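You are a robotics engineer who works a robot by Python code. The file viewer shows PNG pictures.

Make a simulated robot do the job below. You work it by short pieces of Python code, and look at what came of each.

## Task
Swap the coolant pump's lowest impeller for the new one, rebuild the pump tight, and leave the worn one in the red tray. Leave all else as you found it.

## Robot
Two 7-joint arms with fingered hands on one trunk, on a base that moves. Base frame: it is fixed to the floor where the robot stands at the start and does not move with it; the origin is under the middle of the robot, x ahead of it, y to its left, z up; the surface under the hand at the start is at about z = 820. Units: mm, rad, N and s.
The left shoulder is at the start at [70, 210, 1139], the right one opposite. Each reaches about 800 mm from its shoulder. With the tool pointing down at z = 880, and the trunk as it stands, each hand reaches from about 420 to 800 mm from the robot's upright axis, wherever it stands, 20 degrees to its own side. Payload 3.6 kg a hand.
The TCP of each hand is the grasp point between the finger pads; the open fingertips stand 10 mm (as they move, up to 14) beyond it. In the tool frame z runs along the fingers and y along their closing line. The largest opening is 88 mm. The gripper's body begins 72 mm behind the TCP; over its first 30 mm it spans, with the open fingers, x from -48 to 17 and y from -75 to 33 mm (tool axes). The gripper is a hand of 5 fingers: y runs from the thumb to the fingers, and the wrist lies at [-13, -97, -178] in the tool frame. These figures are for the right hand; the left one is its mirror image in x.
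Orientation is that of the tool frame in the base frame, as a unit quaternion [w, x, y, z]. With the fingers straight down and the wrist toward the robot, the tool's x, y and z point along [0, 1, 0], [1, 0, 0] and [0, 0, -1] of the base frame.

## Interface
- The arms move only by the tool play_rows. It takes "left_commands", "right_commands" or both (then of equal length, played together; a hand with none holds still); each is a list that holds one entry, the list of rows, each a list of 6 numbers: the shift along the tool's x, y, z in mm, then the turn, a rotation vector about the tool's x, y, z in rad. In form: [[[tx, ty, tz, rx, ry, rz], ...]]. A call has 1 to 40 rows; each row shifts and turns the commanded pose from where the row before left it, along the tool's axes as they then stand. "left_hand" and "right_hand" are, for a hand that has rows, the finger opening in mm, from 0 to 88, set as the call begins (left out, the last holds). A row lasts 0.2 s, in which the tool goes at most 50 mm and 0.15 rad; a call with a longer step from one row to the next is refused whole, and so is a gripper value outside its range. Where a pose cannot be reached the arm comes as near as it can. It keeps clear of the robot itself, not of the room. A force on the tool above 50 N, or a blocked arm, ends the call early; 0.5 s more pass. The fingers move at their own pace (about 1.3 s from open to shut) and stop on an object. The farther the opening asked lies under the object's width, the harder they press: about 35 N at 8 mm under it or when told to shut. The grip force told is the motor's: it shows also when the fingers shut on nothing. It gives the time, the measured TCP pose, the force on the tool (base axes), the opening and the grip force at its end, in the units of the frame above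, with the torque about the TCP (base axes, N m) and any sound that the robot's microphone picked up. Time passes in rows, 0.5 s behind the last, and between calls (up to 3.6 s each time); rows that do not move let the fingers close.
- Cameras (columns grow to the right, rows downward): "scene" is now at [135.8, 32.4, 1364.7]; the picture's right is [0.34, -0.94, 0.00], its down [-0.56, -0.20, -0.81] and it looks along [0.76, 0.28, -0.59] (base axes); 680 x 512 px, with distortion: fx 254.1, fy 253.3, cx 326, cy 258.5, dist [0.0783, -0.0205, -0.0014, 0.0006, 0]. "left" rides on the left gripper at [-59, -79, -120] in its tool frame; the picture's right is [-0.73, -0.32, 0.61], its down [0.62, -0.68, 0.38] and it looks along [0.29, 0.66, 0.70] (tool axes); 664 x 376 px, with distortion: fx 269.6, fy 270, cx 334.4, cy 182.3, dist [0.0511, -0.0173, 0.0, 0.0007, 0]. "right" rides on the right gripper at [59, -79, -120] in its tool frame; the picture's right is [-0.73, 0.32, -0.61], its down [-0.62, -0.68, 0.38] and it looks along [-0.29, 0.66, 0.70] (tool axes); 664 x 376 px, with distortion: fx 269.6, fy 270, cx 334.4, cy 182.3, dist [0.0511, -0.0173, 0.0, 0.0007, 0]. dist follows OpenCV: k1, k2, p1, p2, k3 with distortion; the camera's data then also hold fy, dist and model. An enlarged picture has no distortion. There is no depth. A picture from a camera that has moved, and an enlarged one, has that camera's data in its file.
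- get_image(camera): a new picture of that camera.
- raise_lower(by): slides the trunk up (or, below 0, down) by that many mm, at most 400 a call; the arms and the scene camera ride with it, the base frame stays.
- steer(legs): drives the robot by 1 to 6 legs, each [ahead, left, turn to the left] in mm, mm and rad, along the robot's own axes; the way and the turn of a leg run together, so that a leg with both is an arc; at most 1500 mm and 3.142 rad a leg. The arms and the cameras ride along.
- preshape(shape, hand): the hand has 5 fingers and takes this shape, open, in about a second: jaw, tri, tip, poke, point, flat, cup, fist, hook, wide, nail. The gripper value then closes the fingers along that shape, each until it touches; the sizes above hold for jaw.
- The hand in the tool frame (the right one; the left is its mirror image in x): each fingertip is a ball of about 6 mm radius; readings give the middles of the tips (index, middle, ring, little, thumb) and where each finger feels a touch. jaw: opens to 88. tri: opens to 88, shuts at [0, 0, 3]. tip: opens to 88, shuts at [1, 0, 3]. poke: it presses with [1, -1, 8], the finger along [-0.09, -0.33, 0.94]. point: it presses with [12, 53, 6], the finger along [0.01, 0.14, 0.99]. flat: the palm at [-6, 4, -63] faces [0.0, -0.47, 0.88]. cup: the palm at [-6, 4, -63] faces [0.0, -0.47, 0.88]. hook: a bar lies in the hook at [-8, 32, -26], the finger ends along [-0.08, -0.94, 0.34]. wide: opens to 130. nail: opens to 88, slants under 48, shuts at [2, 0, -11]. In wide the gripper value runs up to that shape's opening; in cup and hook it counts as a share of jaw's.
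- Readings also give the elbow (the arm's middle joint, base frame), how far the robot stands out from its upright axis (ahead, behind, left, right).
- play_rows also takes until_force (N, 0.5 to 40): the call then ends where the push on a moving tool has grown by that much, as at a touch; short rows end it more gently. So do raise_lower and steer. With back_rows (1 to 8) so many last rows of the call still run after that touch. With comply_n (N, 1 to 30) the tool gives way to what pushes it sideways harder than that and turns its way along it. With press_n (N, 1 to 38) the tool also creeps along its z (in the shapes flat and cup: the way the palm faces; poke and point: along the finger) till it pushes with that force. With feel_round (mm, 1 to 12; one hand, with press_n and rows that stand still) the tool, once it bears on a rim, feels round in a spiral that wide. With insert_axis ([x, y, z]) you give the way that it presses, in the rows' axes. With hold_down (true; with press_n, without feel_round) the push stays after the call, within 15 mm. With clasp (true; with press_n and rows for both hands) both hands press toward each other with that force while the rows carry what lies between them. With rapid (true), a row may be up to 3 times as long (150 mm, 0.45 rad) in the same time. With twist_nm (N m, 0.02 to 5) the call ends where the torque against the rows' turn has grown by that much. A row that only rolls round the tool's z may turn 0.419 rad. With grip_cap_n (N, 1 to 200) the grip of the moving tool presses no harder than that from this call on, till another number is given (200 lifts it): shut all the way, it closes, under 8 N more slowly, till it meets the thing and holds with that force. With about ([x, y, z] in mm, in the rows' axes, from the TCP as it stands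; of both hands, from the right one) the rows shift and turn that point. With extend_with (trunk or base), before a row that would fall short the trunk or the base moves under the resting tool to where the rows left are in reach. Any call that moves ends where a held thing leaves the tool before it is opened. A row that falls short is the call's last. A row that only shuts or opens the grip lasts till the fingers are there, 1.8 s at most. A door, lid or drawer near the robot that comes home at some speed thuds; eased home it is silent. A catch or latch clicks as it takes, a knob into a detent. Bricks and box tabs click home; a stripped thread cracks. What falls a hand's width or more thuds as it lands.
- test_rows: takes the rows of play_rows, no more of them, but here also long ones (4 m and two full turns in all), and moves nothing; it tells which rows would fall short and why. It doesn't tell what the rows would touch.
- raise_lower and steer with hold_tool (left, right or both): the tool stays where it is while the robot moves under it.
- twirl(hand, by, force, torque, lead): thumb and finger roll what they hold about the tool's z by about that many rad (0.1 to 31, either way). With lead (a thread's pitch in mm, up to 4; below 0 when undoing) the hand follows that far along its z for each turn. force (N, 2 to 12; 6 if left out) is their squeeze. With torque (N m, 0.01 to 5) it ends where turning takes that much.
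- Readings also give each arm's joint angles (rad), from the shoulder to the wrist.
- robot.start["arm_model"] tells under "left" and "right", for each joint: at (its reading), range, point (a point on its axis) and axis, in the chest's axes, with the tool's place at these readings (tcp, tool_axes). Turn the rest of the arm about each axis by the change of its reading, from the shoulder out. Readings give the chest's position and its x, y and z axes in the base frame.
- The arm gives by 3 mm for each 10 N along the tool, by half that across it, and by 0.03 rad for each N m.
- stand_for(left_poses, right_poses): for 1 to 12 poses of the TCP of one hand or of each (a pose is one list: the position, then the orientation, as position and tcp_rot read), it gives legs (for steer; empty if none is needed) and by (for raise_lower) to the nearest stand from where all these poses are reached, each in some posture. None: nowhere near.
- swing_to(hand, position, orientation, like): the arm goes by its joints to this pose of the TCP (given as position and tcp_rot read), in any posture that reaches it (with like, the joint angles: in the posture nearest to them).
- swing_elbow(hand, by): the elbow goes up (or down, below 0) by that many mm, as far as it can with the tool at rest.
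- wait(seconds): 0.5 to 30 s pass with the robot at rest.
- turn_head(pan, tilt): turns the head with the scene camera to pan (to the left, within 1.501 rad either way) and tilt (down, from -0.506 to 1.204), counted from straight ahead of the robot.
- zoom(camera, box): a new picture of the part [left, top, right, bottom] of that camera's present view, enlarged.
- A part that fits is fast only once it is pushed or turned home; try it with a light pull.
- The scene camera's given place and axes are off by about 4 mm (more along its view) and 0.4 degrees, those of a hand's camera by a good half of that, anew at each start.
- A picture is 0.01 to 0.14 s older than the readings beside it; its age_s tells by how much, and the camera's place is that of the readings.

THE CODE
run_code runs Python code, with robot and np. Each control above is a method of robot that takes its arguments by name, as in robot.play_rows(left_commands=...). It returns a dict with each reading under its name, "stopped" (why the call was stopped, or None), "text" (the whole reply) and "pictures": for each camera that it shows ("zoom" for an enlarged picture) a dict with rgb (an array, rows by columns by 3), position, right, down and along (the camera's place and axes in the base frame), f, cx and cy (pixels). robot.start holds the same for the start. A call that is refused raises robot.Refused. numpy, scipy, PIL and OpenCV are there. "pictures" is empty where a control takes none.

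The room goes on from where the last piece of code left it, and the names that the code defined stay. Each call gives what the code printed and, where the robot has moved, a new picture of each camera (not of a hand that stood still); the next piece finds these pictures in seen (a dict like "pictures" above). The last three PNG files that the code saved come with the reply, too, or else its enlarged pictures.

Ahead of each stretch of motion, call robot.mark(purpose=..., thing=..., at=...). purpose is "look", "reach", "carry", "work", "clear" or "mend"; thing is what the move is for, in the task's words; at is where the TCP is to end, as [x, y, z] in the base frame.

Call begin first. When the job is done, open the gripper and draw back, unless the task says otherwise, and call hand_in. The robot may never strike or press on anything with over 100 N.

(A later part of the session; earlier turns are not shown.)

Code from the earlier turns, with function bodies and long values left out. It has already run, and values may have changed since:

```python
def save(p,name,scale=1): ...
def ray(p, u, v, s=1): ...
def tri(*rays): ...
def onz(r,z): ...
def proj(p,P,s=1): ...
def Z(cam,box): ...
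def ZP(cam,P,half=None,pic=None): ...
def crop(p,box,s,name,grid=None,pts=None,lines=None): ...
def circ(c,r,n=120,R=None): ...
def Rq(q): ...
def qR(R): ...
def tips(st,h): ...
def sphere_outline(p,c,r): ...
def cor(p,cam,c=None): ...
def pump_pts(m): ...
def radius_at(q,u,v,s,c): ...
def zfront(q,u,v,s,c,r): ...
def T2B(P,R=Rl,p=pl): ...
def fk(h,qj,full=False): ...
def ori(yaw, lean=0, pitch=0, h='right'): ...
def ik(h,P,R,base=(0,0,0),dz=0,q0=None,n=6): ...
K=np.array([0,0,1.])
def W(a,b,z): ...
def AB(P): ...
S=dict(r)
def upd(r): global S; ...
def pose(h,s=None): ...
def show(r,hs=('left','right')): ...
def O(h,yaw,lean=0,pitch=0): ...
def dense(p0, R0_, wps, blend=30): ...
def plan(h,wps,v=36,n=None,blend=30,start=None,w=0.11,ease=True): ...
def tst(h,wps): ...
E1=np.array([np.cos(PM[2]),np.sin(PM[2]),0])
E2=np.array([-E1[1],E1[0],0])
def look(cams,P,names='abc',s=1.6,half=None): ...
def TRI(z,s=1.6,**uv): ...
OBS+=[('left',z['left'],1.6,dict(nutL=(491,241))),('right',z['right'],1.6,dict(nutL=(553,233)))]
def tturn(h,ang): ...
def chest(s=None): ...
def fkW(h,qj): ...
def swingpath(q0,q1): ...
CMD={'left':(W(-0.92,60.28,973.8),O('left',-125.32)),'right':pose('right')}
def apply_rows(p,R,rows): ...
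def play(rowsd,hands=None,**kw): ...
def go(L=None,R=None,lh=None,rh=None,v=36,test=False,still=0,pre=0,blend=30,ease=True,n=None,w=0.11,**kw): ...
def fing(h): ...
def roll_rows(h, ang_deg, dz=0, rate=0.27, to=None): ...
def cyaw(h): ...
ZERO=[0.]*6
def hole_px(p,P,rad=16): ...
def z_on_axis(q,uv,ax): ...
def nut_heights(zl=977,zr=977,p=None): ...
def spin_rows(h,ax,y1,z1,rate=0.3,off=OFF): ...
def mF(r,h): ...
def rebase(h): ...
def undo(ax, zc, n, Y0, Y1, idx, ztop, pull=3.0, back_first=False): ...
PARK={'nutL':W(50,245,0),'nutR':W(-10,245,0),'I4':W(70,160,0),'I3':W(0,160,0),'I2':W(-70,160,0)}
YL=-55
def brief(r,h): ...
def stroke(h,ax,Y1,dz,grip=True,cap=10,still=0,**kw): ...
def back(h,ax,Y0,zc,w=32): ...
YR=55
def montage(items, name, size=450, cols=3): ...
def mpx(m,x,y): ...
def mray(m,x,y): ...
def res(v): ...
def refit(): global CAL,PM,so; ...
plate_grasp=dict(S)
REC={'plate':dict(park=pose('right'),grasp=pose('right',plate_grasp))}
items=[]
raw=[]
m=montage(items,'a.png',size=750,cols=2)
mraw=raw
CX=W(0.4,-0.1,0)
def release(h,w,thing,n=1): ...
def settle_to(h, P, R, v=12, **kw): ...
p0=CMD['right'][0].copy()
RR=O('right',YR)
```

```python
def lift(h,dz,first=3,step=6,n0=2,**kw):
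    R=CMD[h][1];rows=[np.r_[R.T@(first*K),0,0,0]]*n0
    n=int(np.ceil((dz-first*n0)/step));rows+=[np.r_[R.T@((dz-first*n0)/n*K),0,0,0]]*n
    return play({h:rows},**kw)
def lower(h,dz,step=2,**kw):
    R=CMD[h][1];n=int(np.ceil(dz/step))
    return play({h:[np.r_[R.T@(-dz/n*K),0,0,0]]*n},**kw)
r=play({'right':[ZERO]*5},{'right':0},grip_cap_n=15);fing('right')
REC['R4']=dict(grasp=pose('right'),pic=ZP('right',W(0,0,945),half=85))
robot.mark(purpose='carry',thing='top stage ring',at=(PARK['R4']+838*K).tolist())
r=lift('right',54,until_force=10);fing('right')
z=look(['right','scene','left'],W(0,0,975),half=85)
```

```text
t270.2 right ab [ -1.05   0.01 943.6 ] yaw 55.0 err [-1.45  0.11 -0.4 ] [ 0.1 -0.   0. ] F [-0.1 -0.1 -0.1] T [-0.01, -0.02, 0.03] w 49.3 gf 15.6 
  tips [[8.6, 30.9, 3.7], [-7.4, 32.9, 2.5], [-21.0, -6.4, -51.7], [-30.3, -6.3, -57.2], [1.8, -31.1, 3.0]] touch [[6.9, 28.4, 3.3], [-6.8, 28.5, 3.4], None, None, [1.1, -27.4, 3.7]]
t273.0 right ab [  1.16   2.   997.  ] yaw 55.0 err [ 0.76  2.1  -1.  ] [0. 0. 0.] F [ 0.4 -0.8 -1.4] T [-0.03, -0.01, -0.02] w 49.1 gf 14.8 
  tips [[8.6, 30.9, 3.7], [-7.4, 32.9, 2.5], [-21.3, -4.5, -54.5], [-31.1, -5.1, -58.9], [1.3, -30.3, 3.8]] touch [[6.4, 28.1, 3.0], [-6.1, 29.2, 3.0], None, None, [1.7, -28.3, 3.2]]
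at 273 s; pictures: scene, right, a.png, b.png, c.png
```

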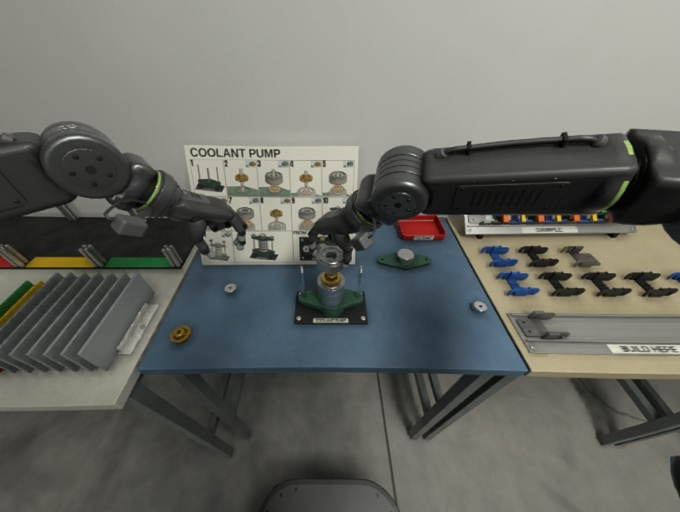

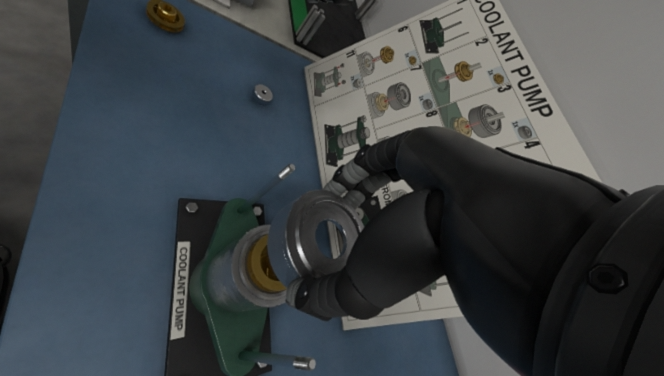

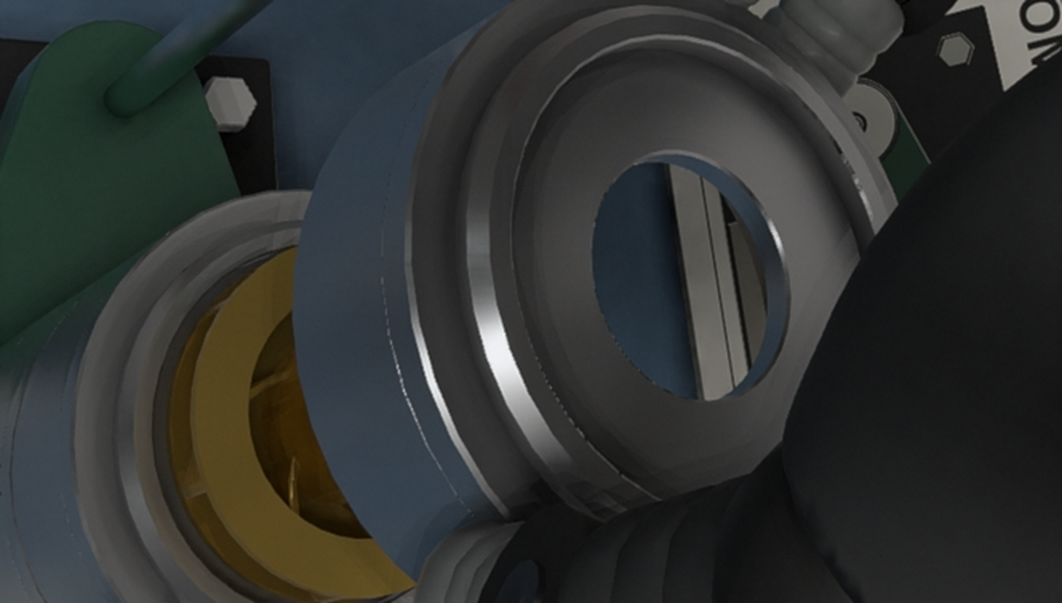

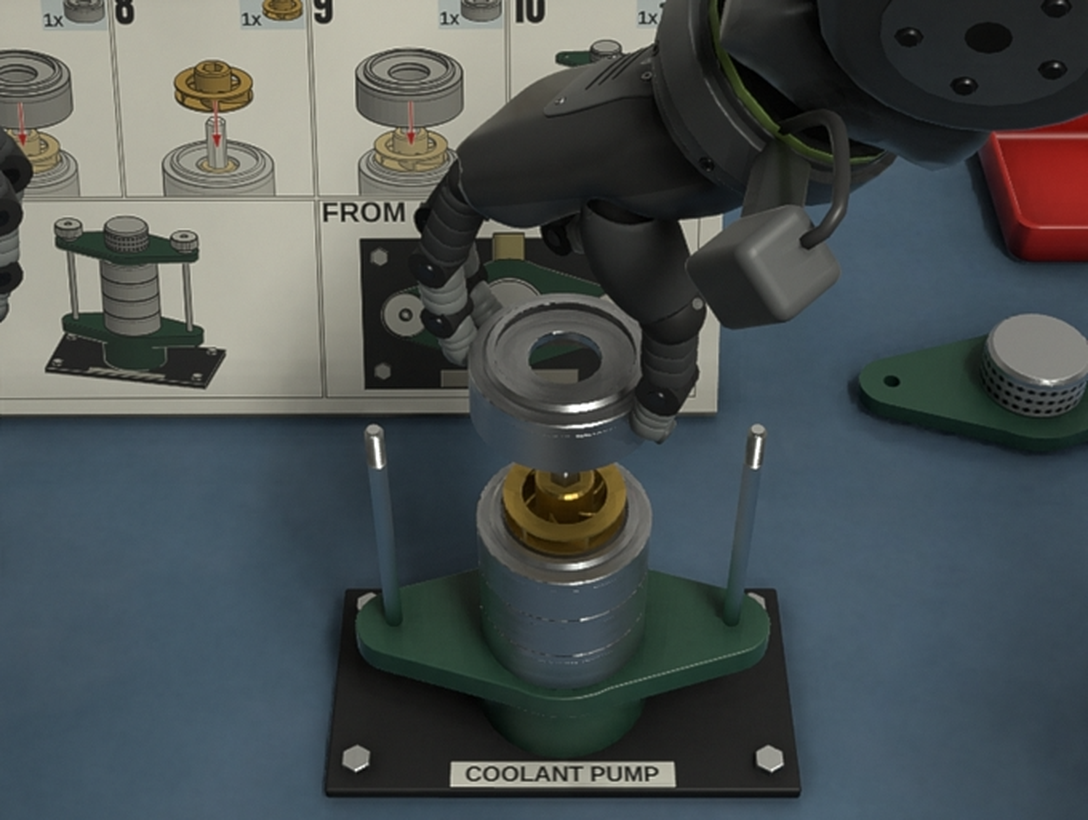

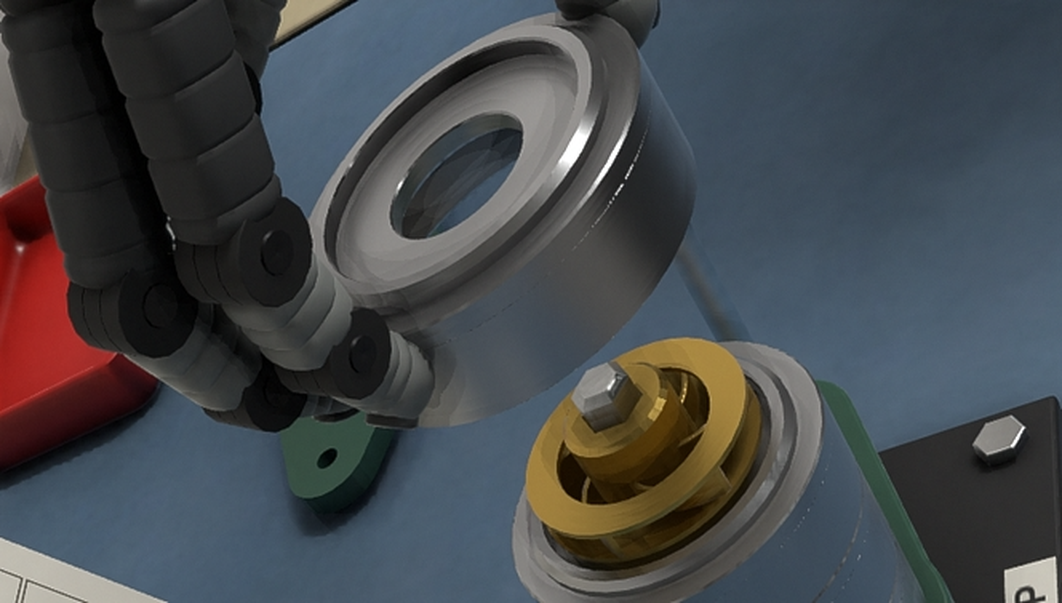

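```python
RL=O('left',YL);rebase('left');CMD['left']=(CMD['left'][0],O('left',-54.7))
robot.mark(purpose='carry',thing='top stage ring',at=(PARK['R4']+837*K).tolist())
Rw=[(W(25,-150,1000),RR,50),(PARK['R4']+900*K,RR,35),(PARK['R4']+844*K,RR)]
Lw=[(CX+1003*K,RL,22),(CX+972*K,RL)]
r=go(Lw,Rw,lh=30,v=34)
r=lower('right',16,until_force=3)
REC['R4']['park']=pose('right')
items=[]
for cam in ('scene','left'):
    P_=W(0,0,942);p=ZP(cam,P_);q=cor(p,cam)
    w=int(28*p['f']/np.dot(P_-q['position'],q['along']))
    items.append((q,P_,w,None,[(circ(CX+948*K,8.6),'red'),(circ(CX+938.5*K,20),'cyan')]))
m=montage(items,'a.png',size=750,cols=2)
```

```text
t276.8 left ab [ -0.88  -1.53 973.2 ] yaw -54.8 err [-1.28 -1.43  1.2 ] [ 0.1 -0.1  0.2] F [-0.6  0.1 -0.6] T [0.0, -0.02, -0.02] w 29.9 gf 0.1 
t276.8 right ab [  51.21 -270.85  842.  ] yaw 55.0 err [-0.79  1.15 -2.  ] [0.1 0.1 0. ] F [ 0.8  0.2 -2. ] T [0.03, -0.01, -0.02] w 48.7 gf 15.3 
t278.4 right ab [  51.45 -269.87  838.6 ] yaw 55.0 err [0. 0. 0.] [0. 0. 0.] F [-0.6  0.3  0.2] T [-0.01, -0.03, 0.01] w 48.2 gf 14.7 ["stopped in row 5 (right hand): the force on the tool changed by as much as was asked; the commanded pose now lies on the row's line, as far along as t"]
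at 278 s; pictures: scene, right, left, a.png
```

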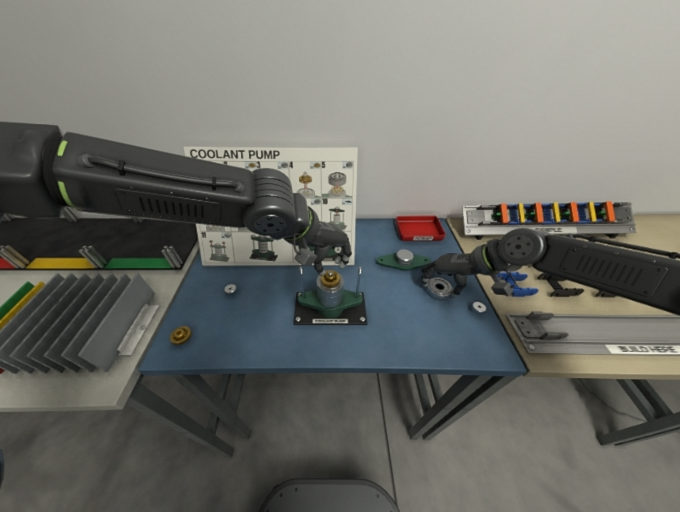

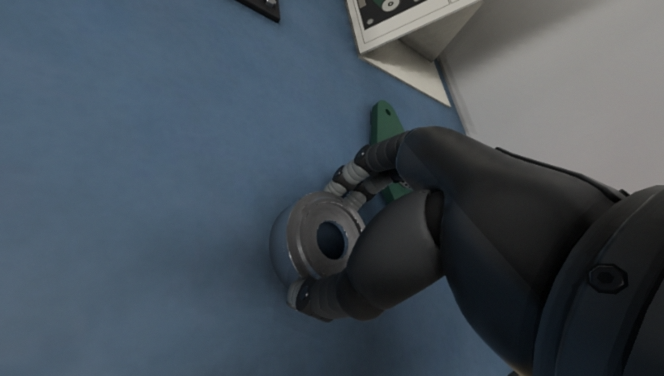

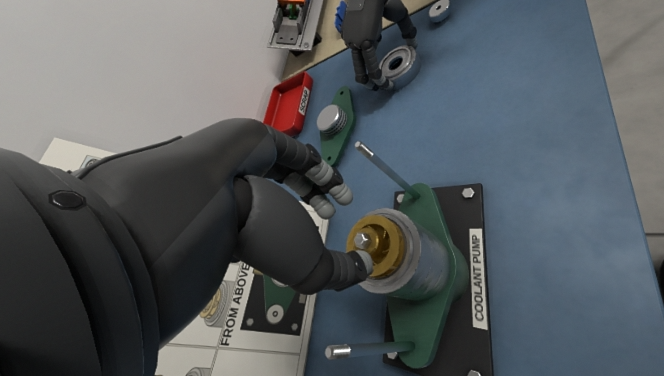

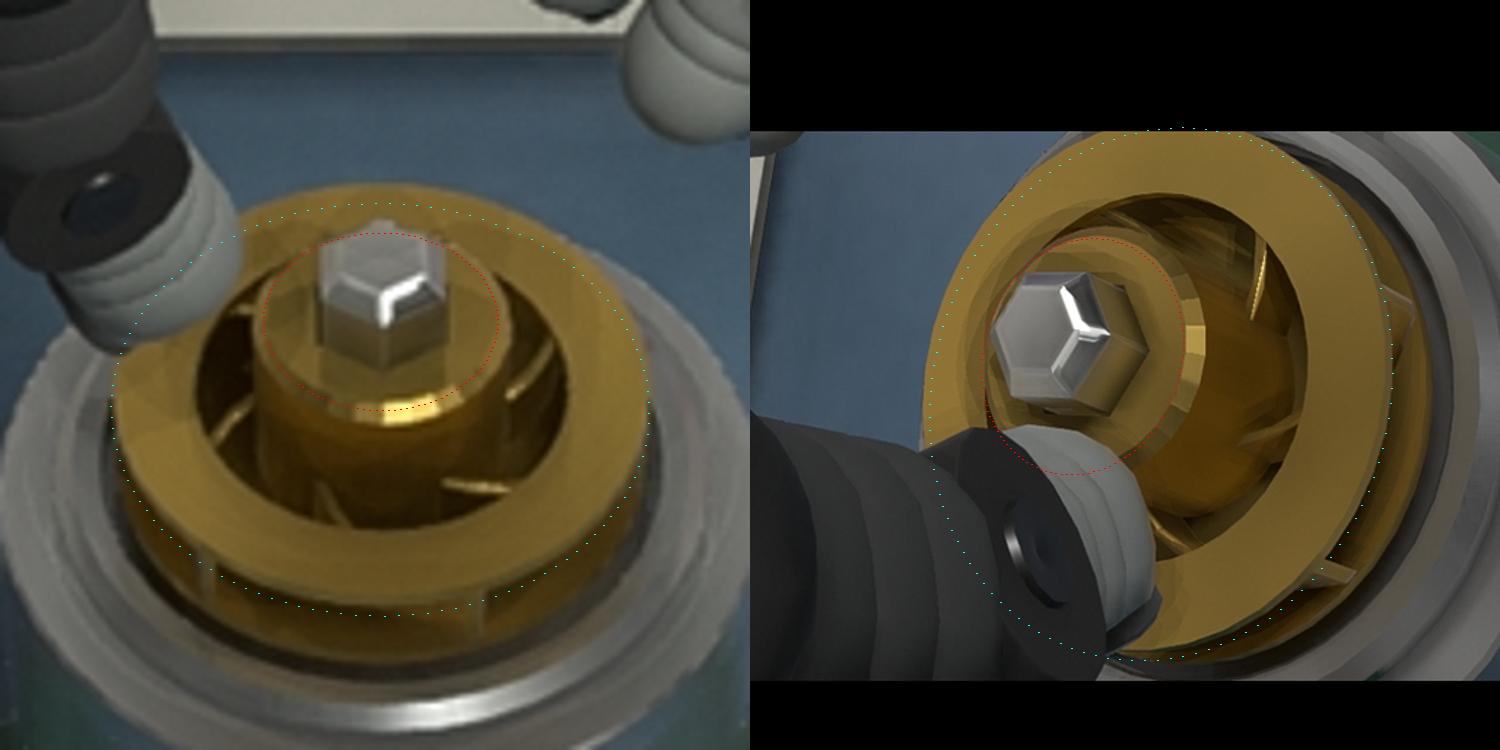

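```python
release('right',70,'top stage ring');p0=CMD['right'][0].copy()
SBR=W(-10,-190,1010)
robot.mark(purpose='reach',thing='top impeller',at=(CX+940*K).tolist())
r=go([(CX+940*K+0.6*E1+0.7*E2-0.6*K,RL)],[(p0+60*K,RR,30),(SBR,RR)],lh=52,v=34)
z=look(['left','scene','right'],W(0,0,940),half=60)
```

```text
t280.0 right ab [  51.55 -269.89  838.4 ] yaw 55.0 err [ 0.1  -0.01 -0.2 ] [0.  0.1 0. ] F [ 0.  -0.   0.2] T [0.02, 0.01, -0.02] w 70.4 gf 0.1 
t282.1 left ab [  0.78  -0.57 939.5 ] yaw -54.8 err [-0.22 -1.17  0.1 ] [ 0.1 -0.1  0.2] F [-0.  -0.2 -0.2] T [0.02, -0.03, 0.02] w 50.7 gf 0.0 
t282.1 right ab [ -10.46 -190.08 1010.  ] yaw 54.8 err [-0.46 -0.08  0.  ] [ 0.1  0.1 -0.2] F [-0.3 -0.2  0.3] T [-0.04, 0.02, -0.02] w 70.3 gf 0.0
at 282 s; pictures: scene, right, left, a.png, b.png, c.png
```

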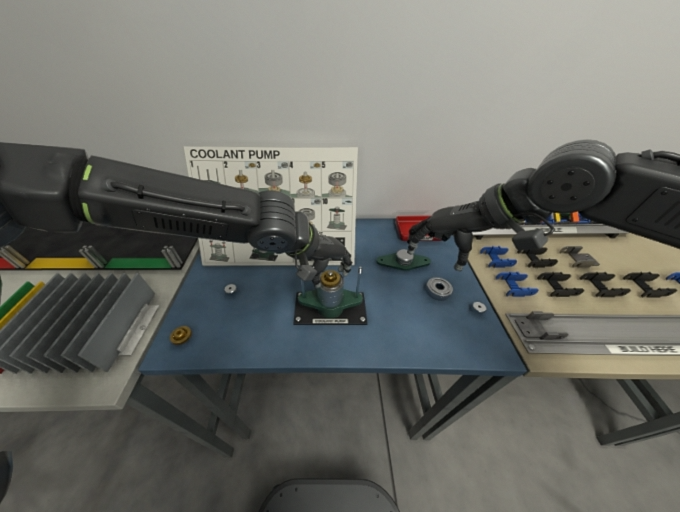

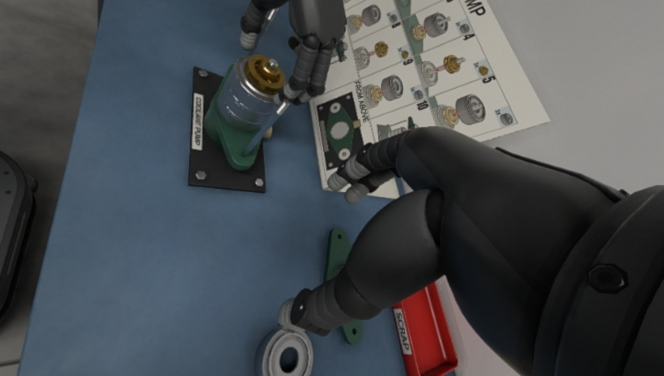

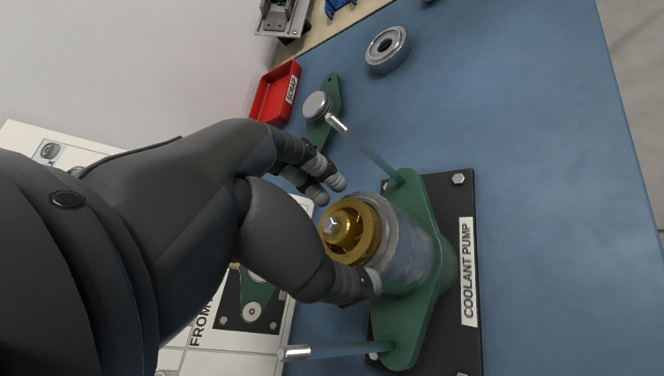

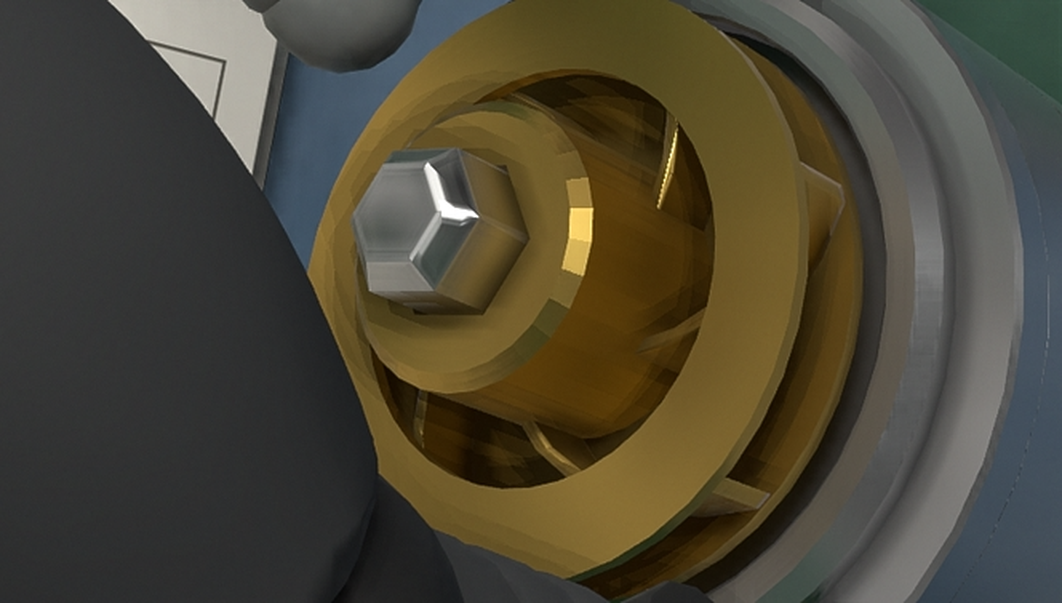

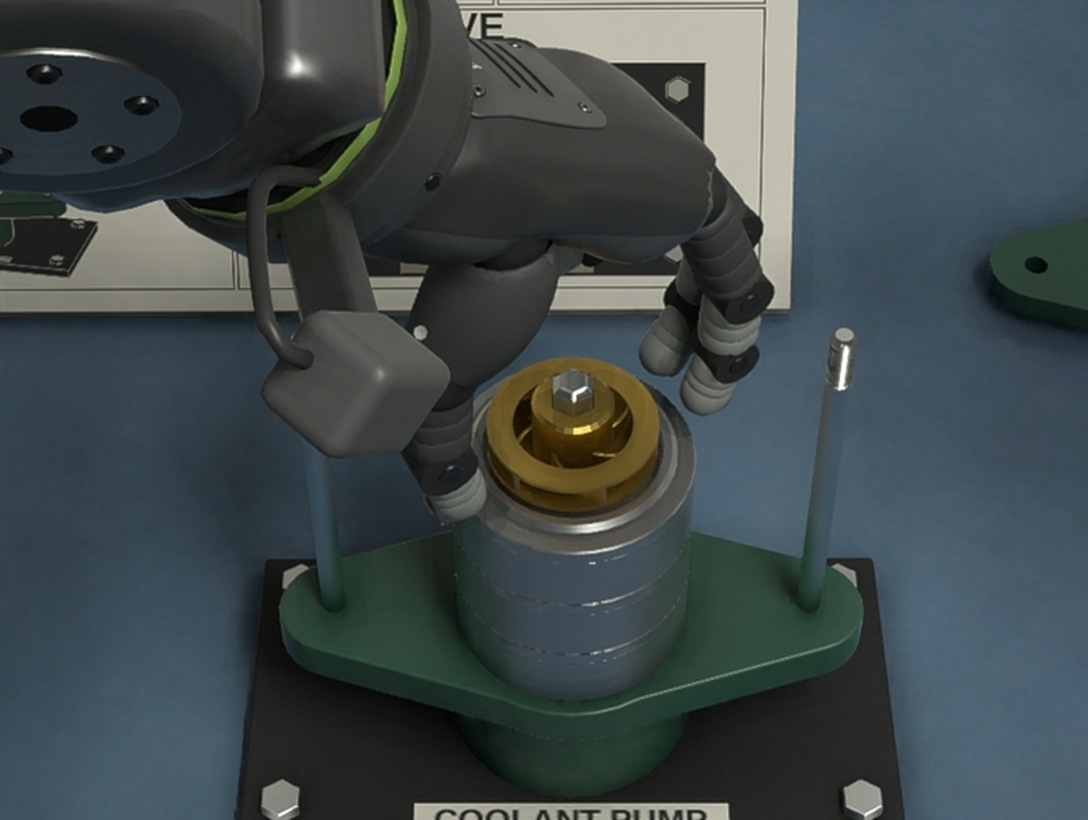

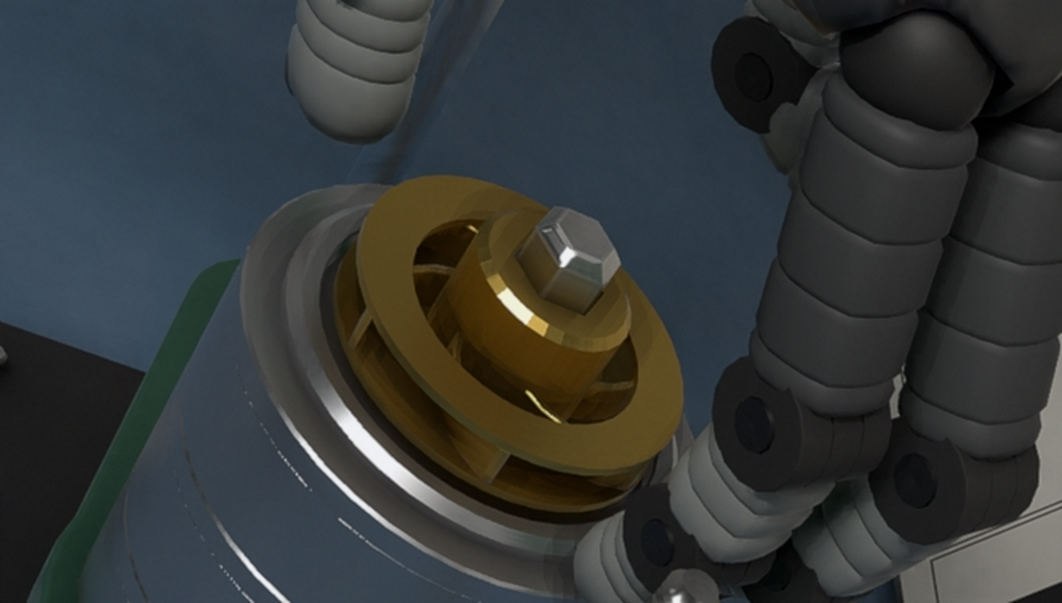

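```python
for cam,uv in (('left',(400,216)),('scene',(573,384)),('right',(584,236))): OBS.append((cam,z[cam],1.6,{'shaft':uv}))
r=play({'left':[ZERO]*5},{'left':0},grip_cap_n=10);fing('left')
REC['I4']=dict(grasp=pose('left'),pic=ZP('left',W(0,0,940),half=60));save(REC['I4']['pic'],'c.png',1.6)
robot.mark(purpose='carry',thing='top impeller',at=(PARK['I4']+835*K).tolist())
r=lift('left',55,first=2,n0=3,step=5,until_force=8);fing('left')
z=look(['left','right'],W(0,0,975),half=70)
```

```text
t284.3 left ab [  0.81  -1.08 939.5 ] yaw -54.8 err [-0.19 -1.68  0.1 ] [ 0.1 -0.1  0.2] F [ 0.1 -0.9  0.1] T [-0.01, 0.0, 0.02] w 32.7 gf 9.2 
  tips [[-6.6, 21.6, 3.1], [6.7, 23.0, 2.9], [20.8, -5.2, -53.6], [30.8, -6.1, -58.2], [0.3, -24.7, 1.9]] touch [[-7.1, 18.0, 3.1], [7.1, 18.7, 3.3], None, None, [0.6, -19.4, 2.7]]
t286.4 left ab [  2.15  -0.87 963.7 ] yaw -54.7 err [0. 0. 0.] [0. 0. 0.] F [-0.   0.4  1.1] T [0.04, -0.02, -0.01] w 15.3 gf 9.8 ['stopped in row 9 (left hand): the held thing left the tool; the commanded pose is now the measured one']
  tips [[-6.6, 7.1, 1.1], [7.2, 8.5, 1.2], [21.5, -4.0, -55.3], [31.3, -4.1, -59.1], [-1.0, -3.8, -0.5]] touch None
at 287 s; pictures: scene, left, c.png, a.png, b.png
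```

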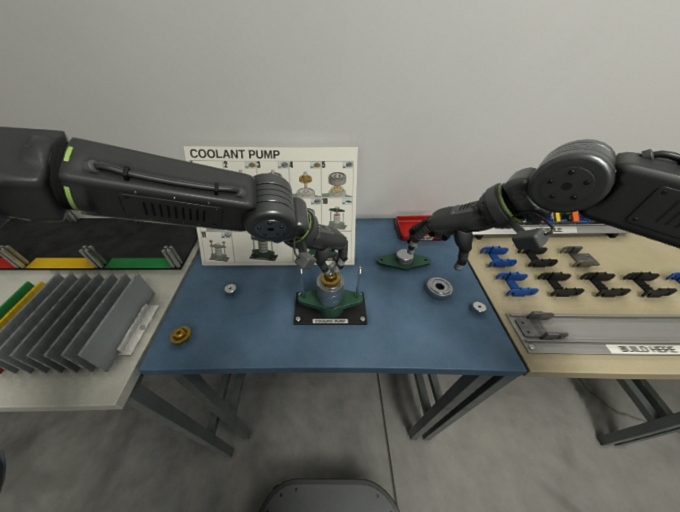

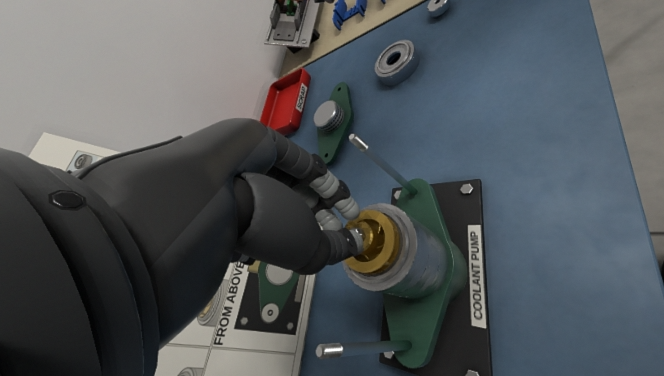

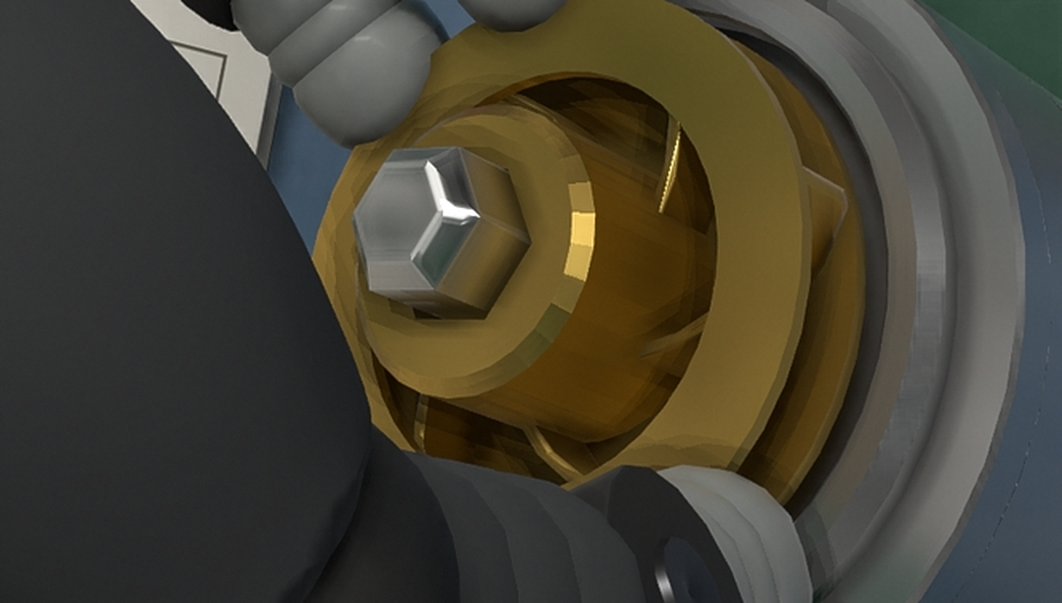

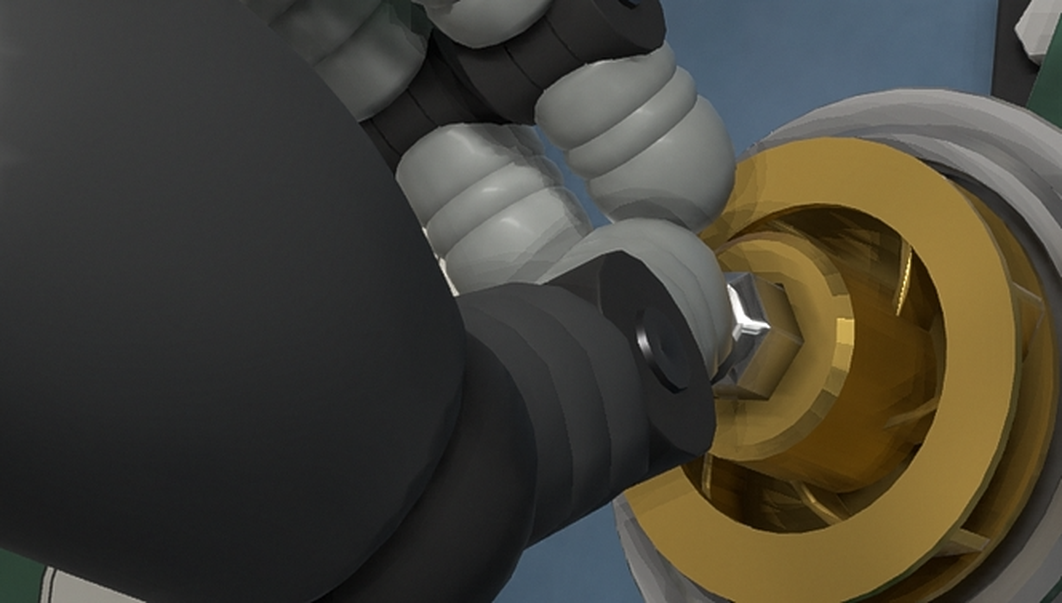

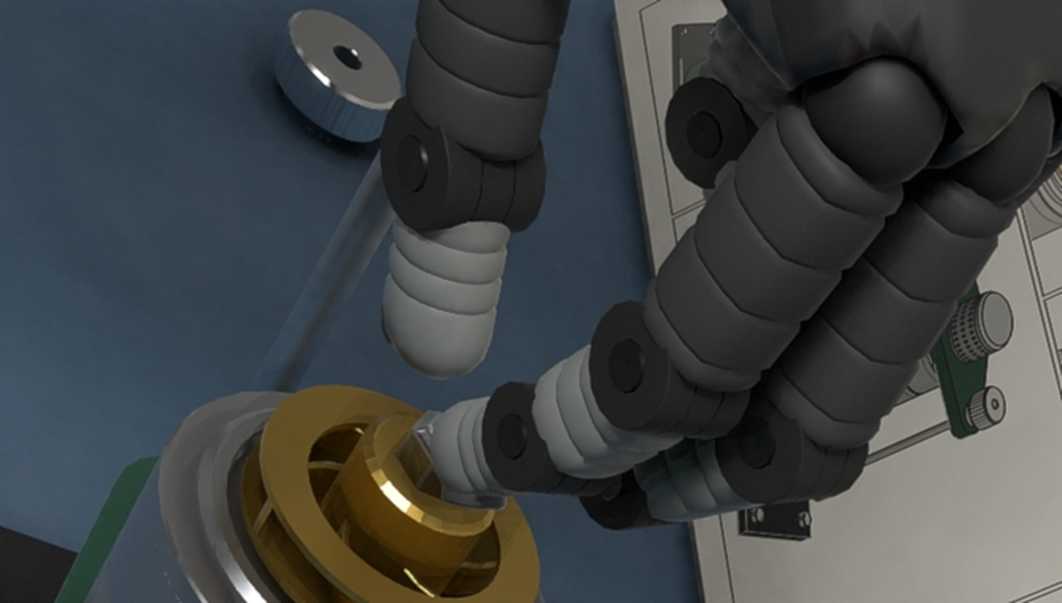

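```python
items=[];raw=[]
for cam,h,i in [('scene','left',0),('right','left',0),('left','left',0),('scene','right',4),('scene','right',0),('right','right',0)]:
    T=tips(S,h);p=ZP(cam,T[i]);q=cor(p,cam);raw.append(p)
    w=int(17*p['f']/np.dot(T[i]-q['position'],q['along']))
    items.append((q,T[i],w,T[[0,1,4]],[(sphere_outline(q,t,6),'yellow') for t in T[[0,1,4]]]))
m=montage(items,'a.png',size=480)
```

```text
at 287 s; pictures: a.png
```

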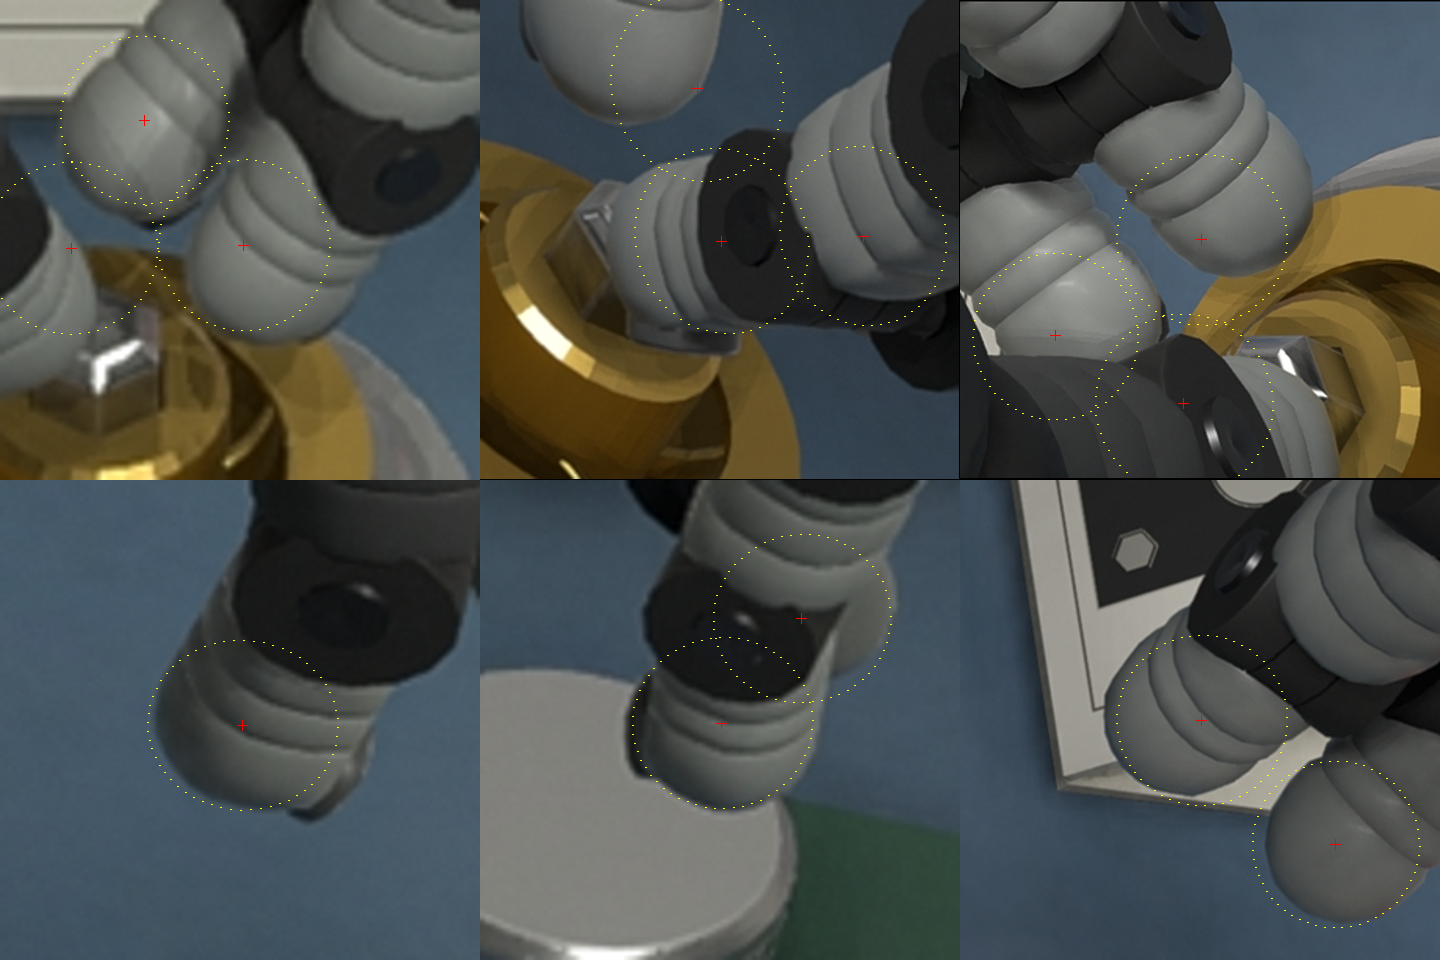

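```python
CMD['left']=(pose('left')[0],O('left',-54.8))
robot.mark(purpose='mend',thing='top impeller',at=(CX+938.3*K).tolist())
r=go([(CX+938.3*K+0.3*E2,RL)],lh=50,v=10,pre=3)
r=play({'left':[ZERO]*7},{'left':0},grip_cap_n=16);fing('left')
r=lift('left',6,first=1.5,n0=2,step=1.5,until_force=8);fing('left')
r0=robot.get_image(camera='left')
z=look(['left','right','scene'],W(0,0,942),half=60)
```

```text
t289.6 left ab [ -2.05   1.47 938.1 ] yaw -54.7 err [-2.45  1.27 -0.2 ] [ 0.1 -0.1  0.3] F [ 0.3  0.1 -0.4] T [-0.03, 0.02, -0.01] w 50.2 gf 0.0 
t291.8 left ab [ -1.81   1.03 938.1 ] yaw -54.8 err [-2.21  0.83 -0.2 ] [ 0.  -0.1  0.2] F [ 0.1 -1.   0.1] T [-0.03, 0.0, -0.03] w 32.4 gf 11.6 
  tips [[-7.7, 21.5, 2.4], [7.5, 24.0, 3.0], [21.7, -5.2, -54.0], [30.3, -5.8, -58.1], [0.3, -20.5, 2.2]] touch [[-6.7, 18.9, 3.4], [6.4, 21.3, 4.1], None, None, [0.0, -17.2, 2.3]]
t293.0 left ab [ -0.48  -0.18 943.8 ] yaw -54.8 err [-0.88 -0.38 -0.5 ] [ 0.1 -0.1  0.2] F [-1.3 -0.1 -1.1] T [0.02, 0.02, 0.01] w 32.8 gf 11.0 
  tips [[-7.7, 21.5, 2.4], [7.0, 24.8, 3.5], [20.1, -3.9, -54.3], [30.1, -5.0, -59.4], [-0.3, -22.0, 2.1]] touch [[-7.2, 18.8, 2.3], [6.2, 21.1, 3.0], None, None, [0.4, -17.6, 2.4]]
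at 293 s; pictures: scene, left, a.png, b.png, c.png
```

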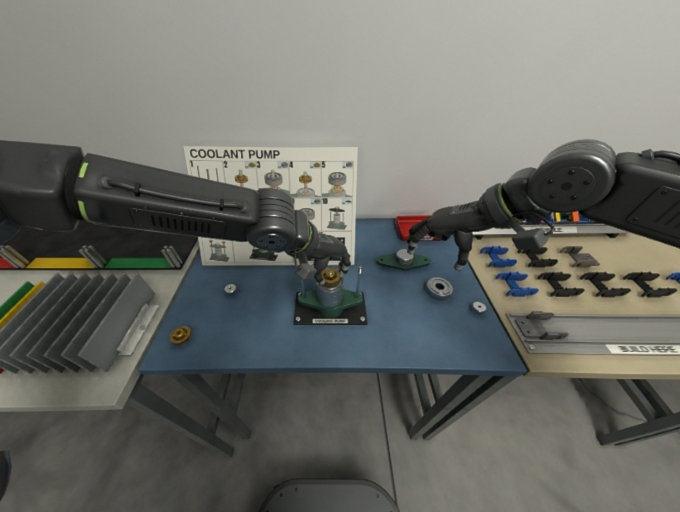

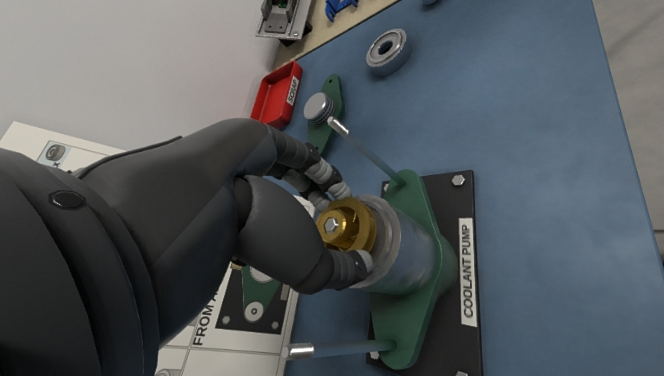

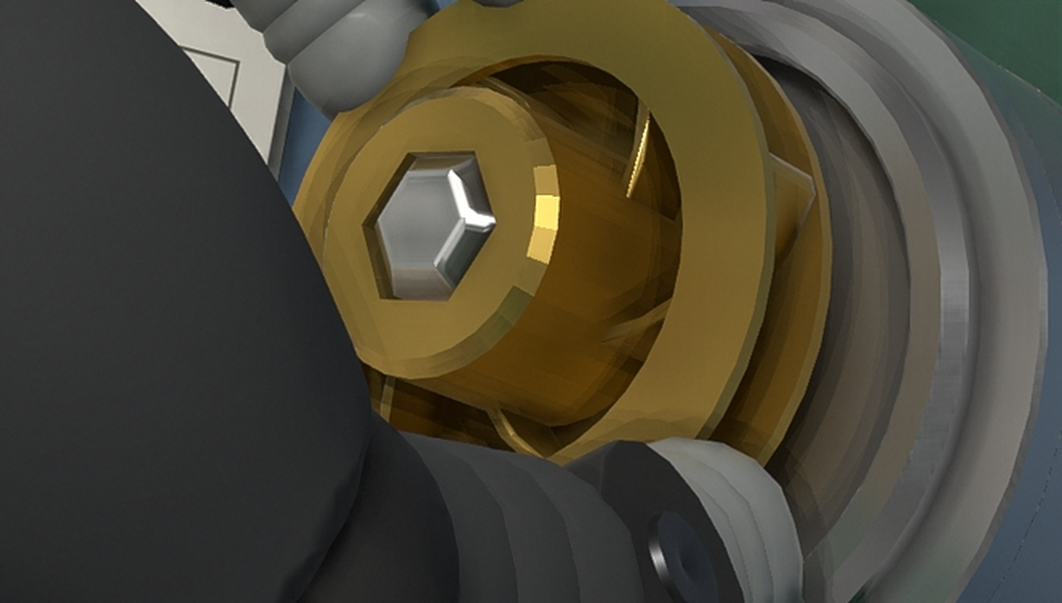

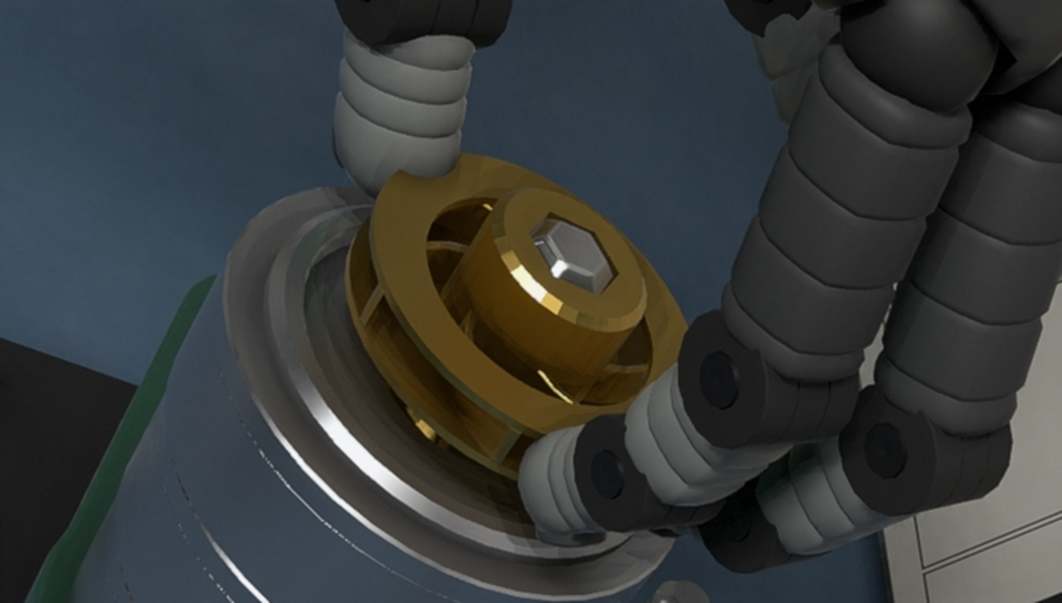

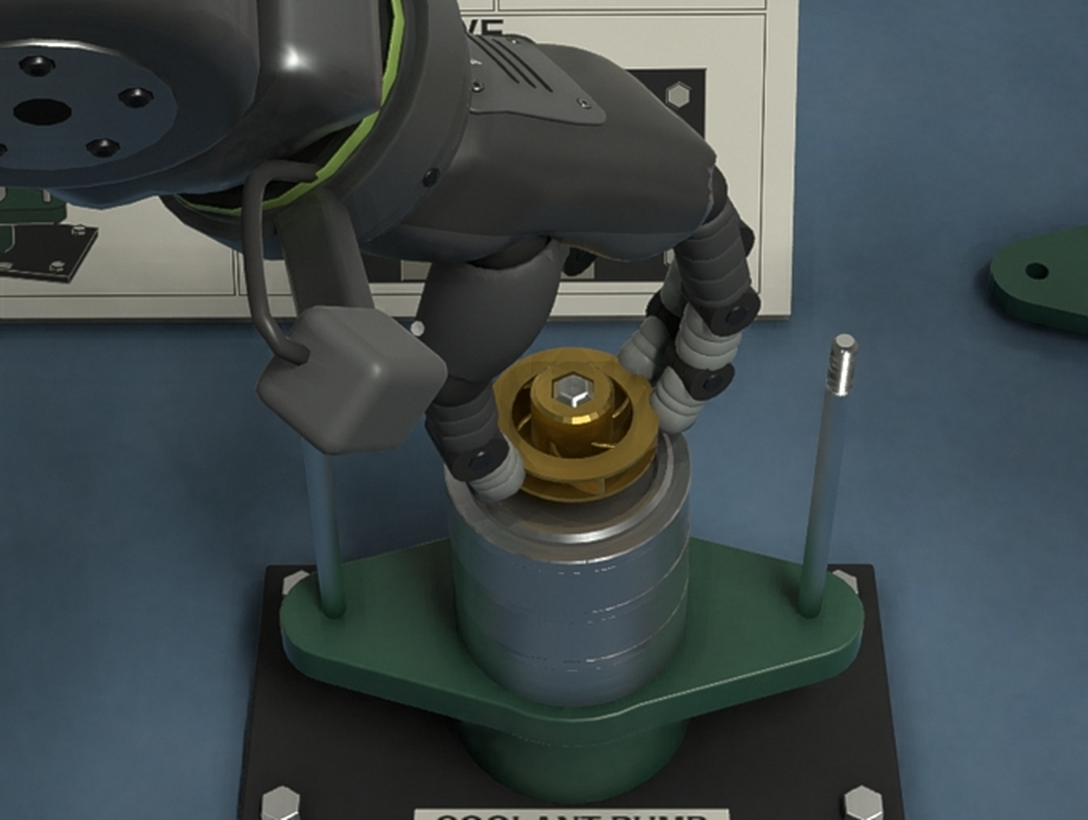

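```python
robot.mark(purpose='carry',thing='top impeller',at=(PARK['I4']+835*K).tolist())
r=lift('left',12,first=2,n0=2,step=2,until_force=6,comply_n=1.5);fing('left')
z=look(['left','right'],W(0,0,955),half=60)
```

```text
t294.6 left ab [ -0.92  -0.42 956.3 ] yaw -54.8 err [0. 0. 0.] [0. 0. 0.] F [-1.1 -1.1 -1.3] T [0.01, -0.01, -0.02] w 32.9 gf 11.5 
  tips [[-7.7, 21.5, 2.4], [7.0, 24.8, 3.5], [20.1, -3.9, -54.3], [30.1, -5.0, -59.4], [-0.3, -22.0, 2.1]] touch [[-6.9, 18.9, 2.8], [6.4, 21.0, 3.3], None, None, [0.6, -17.9, 2.4]]
at 295 s; pictures: scene, left, a.png, b.png
```

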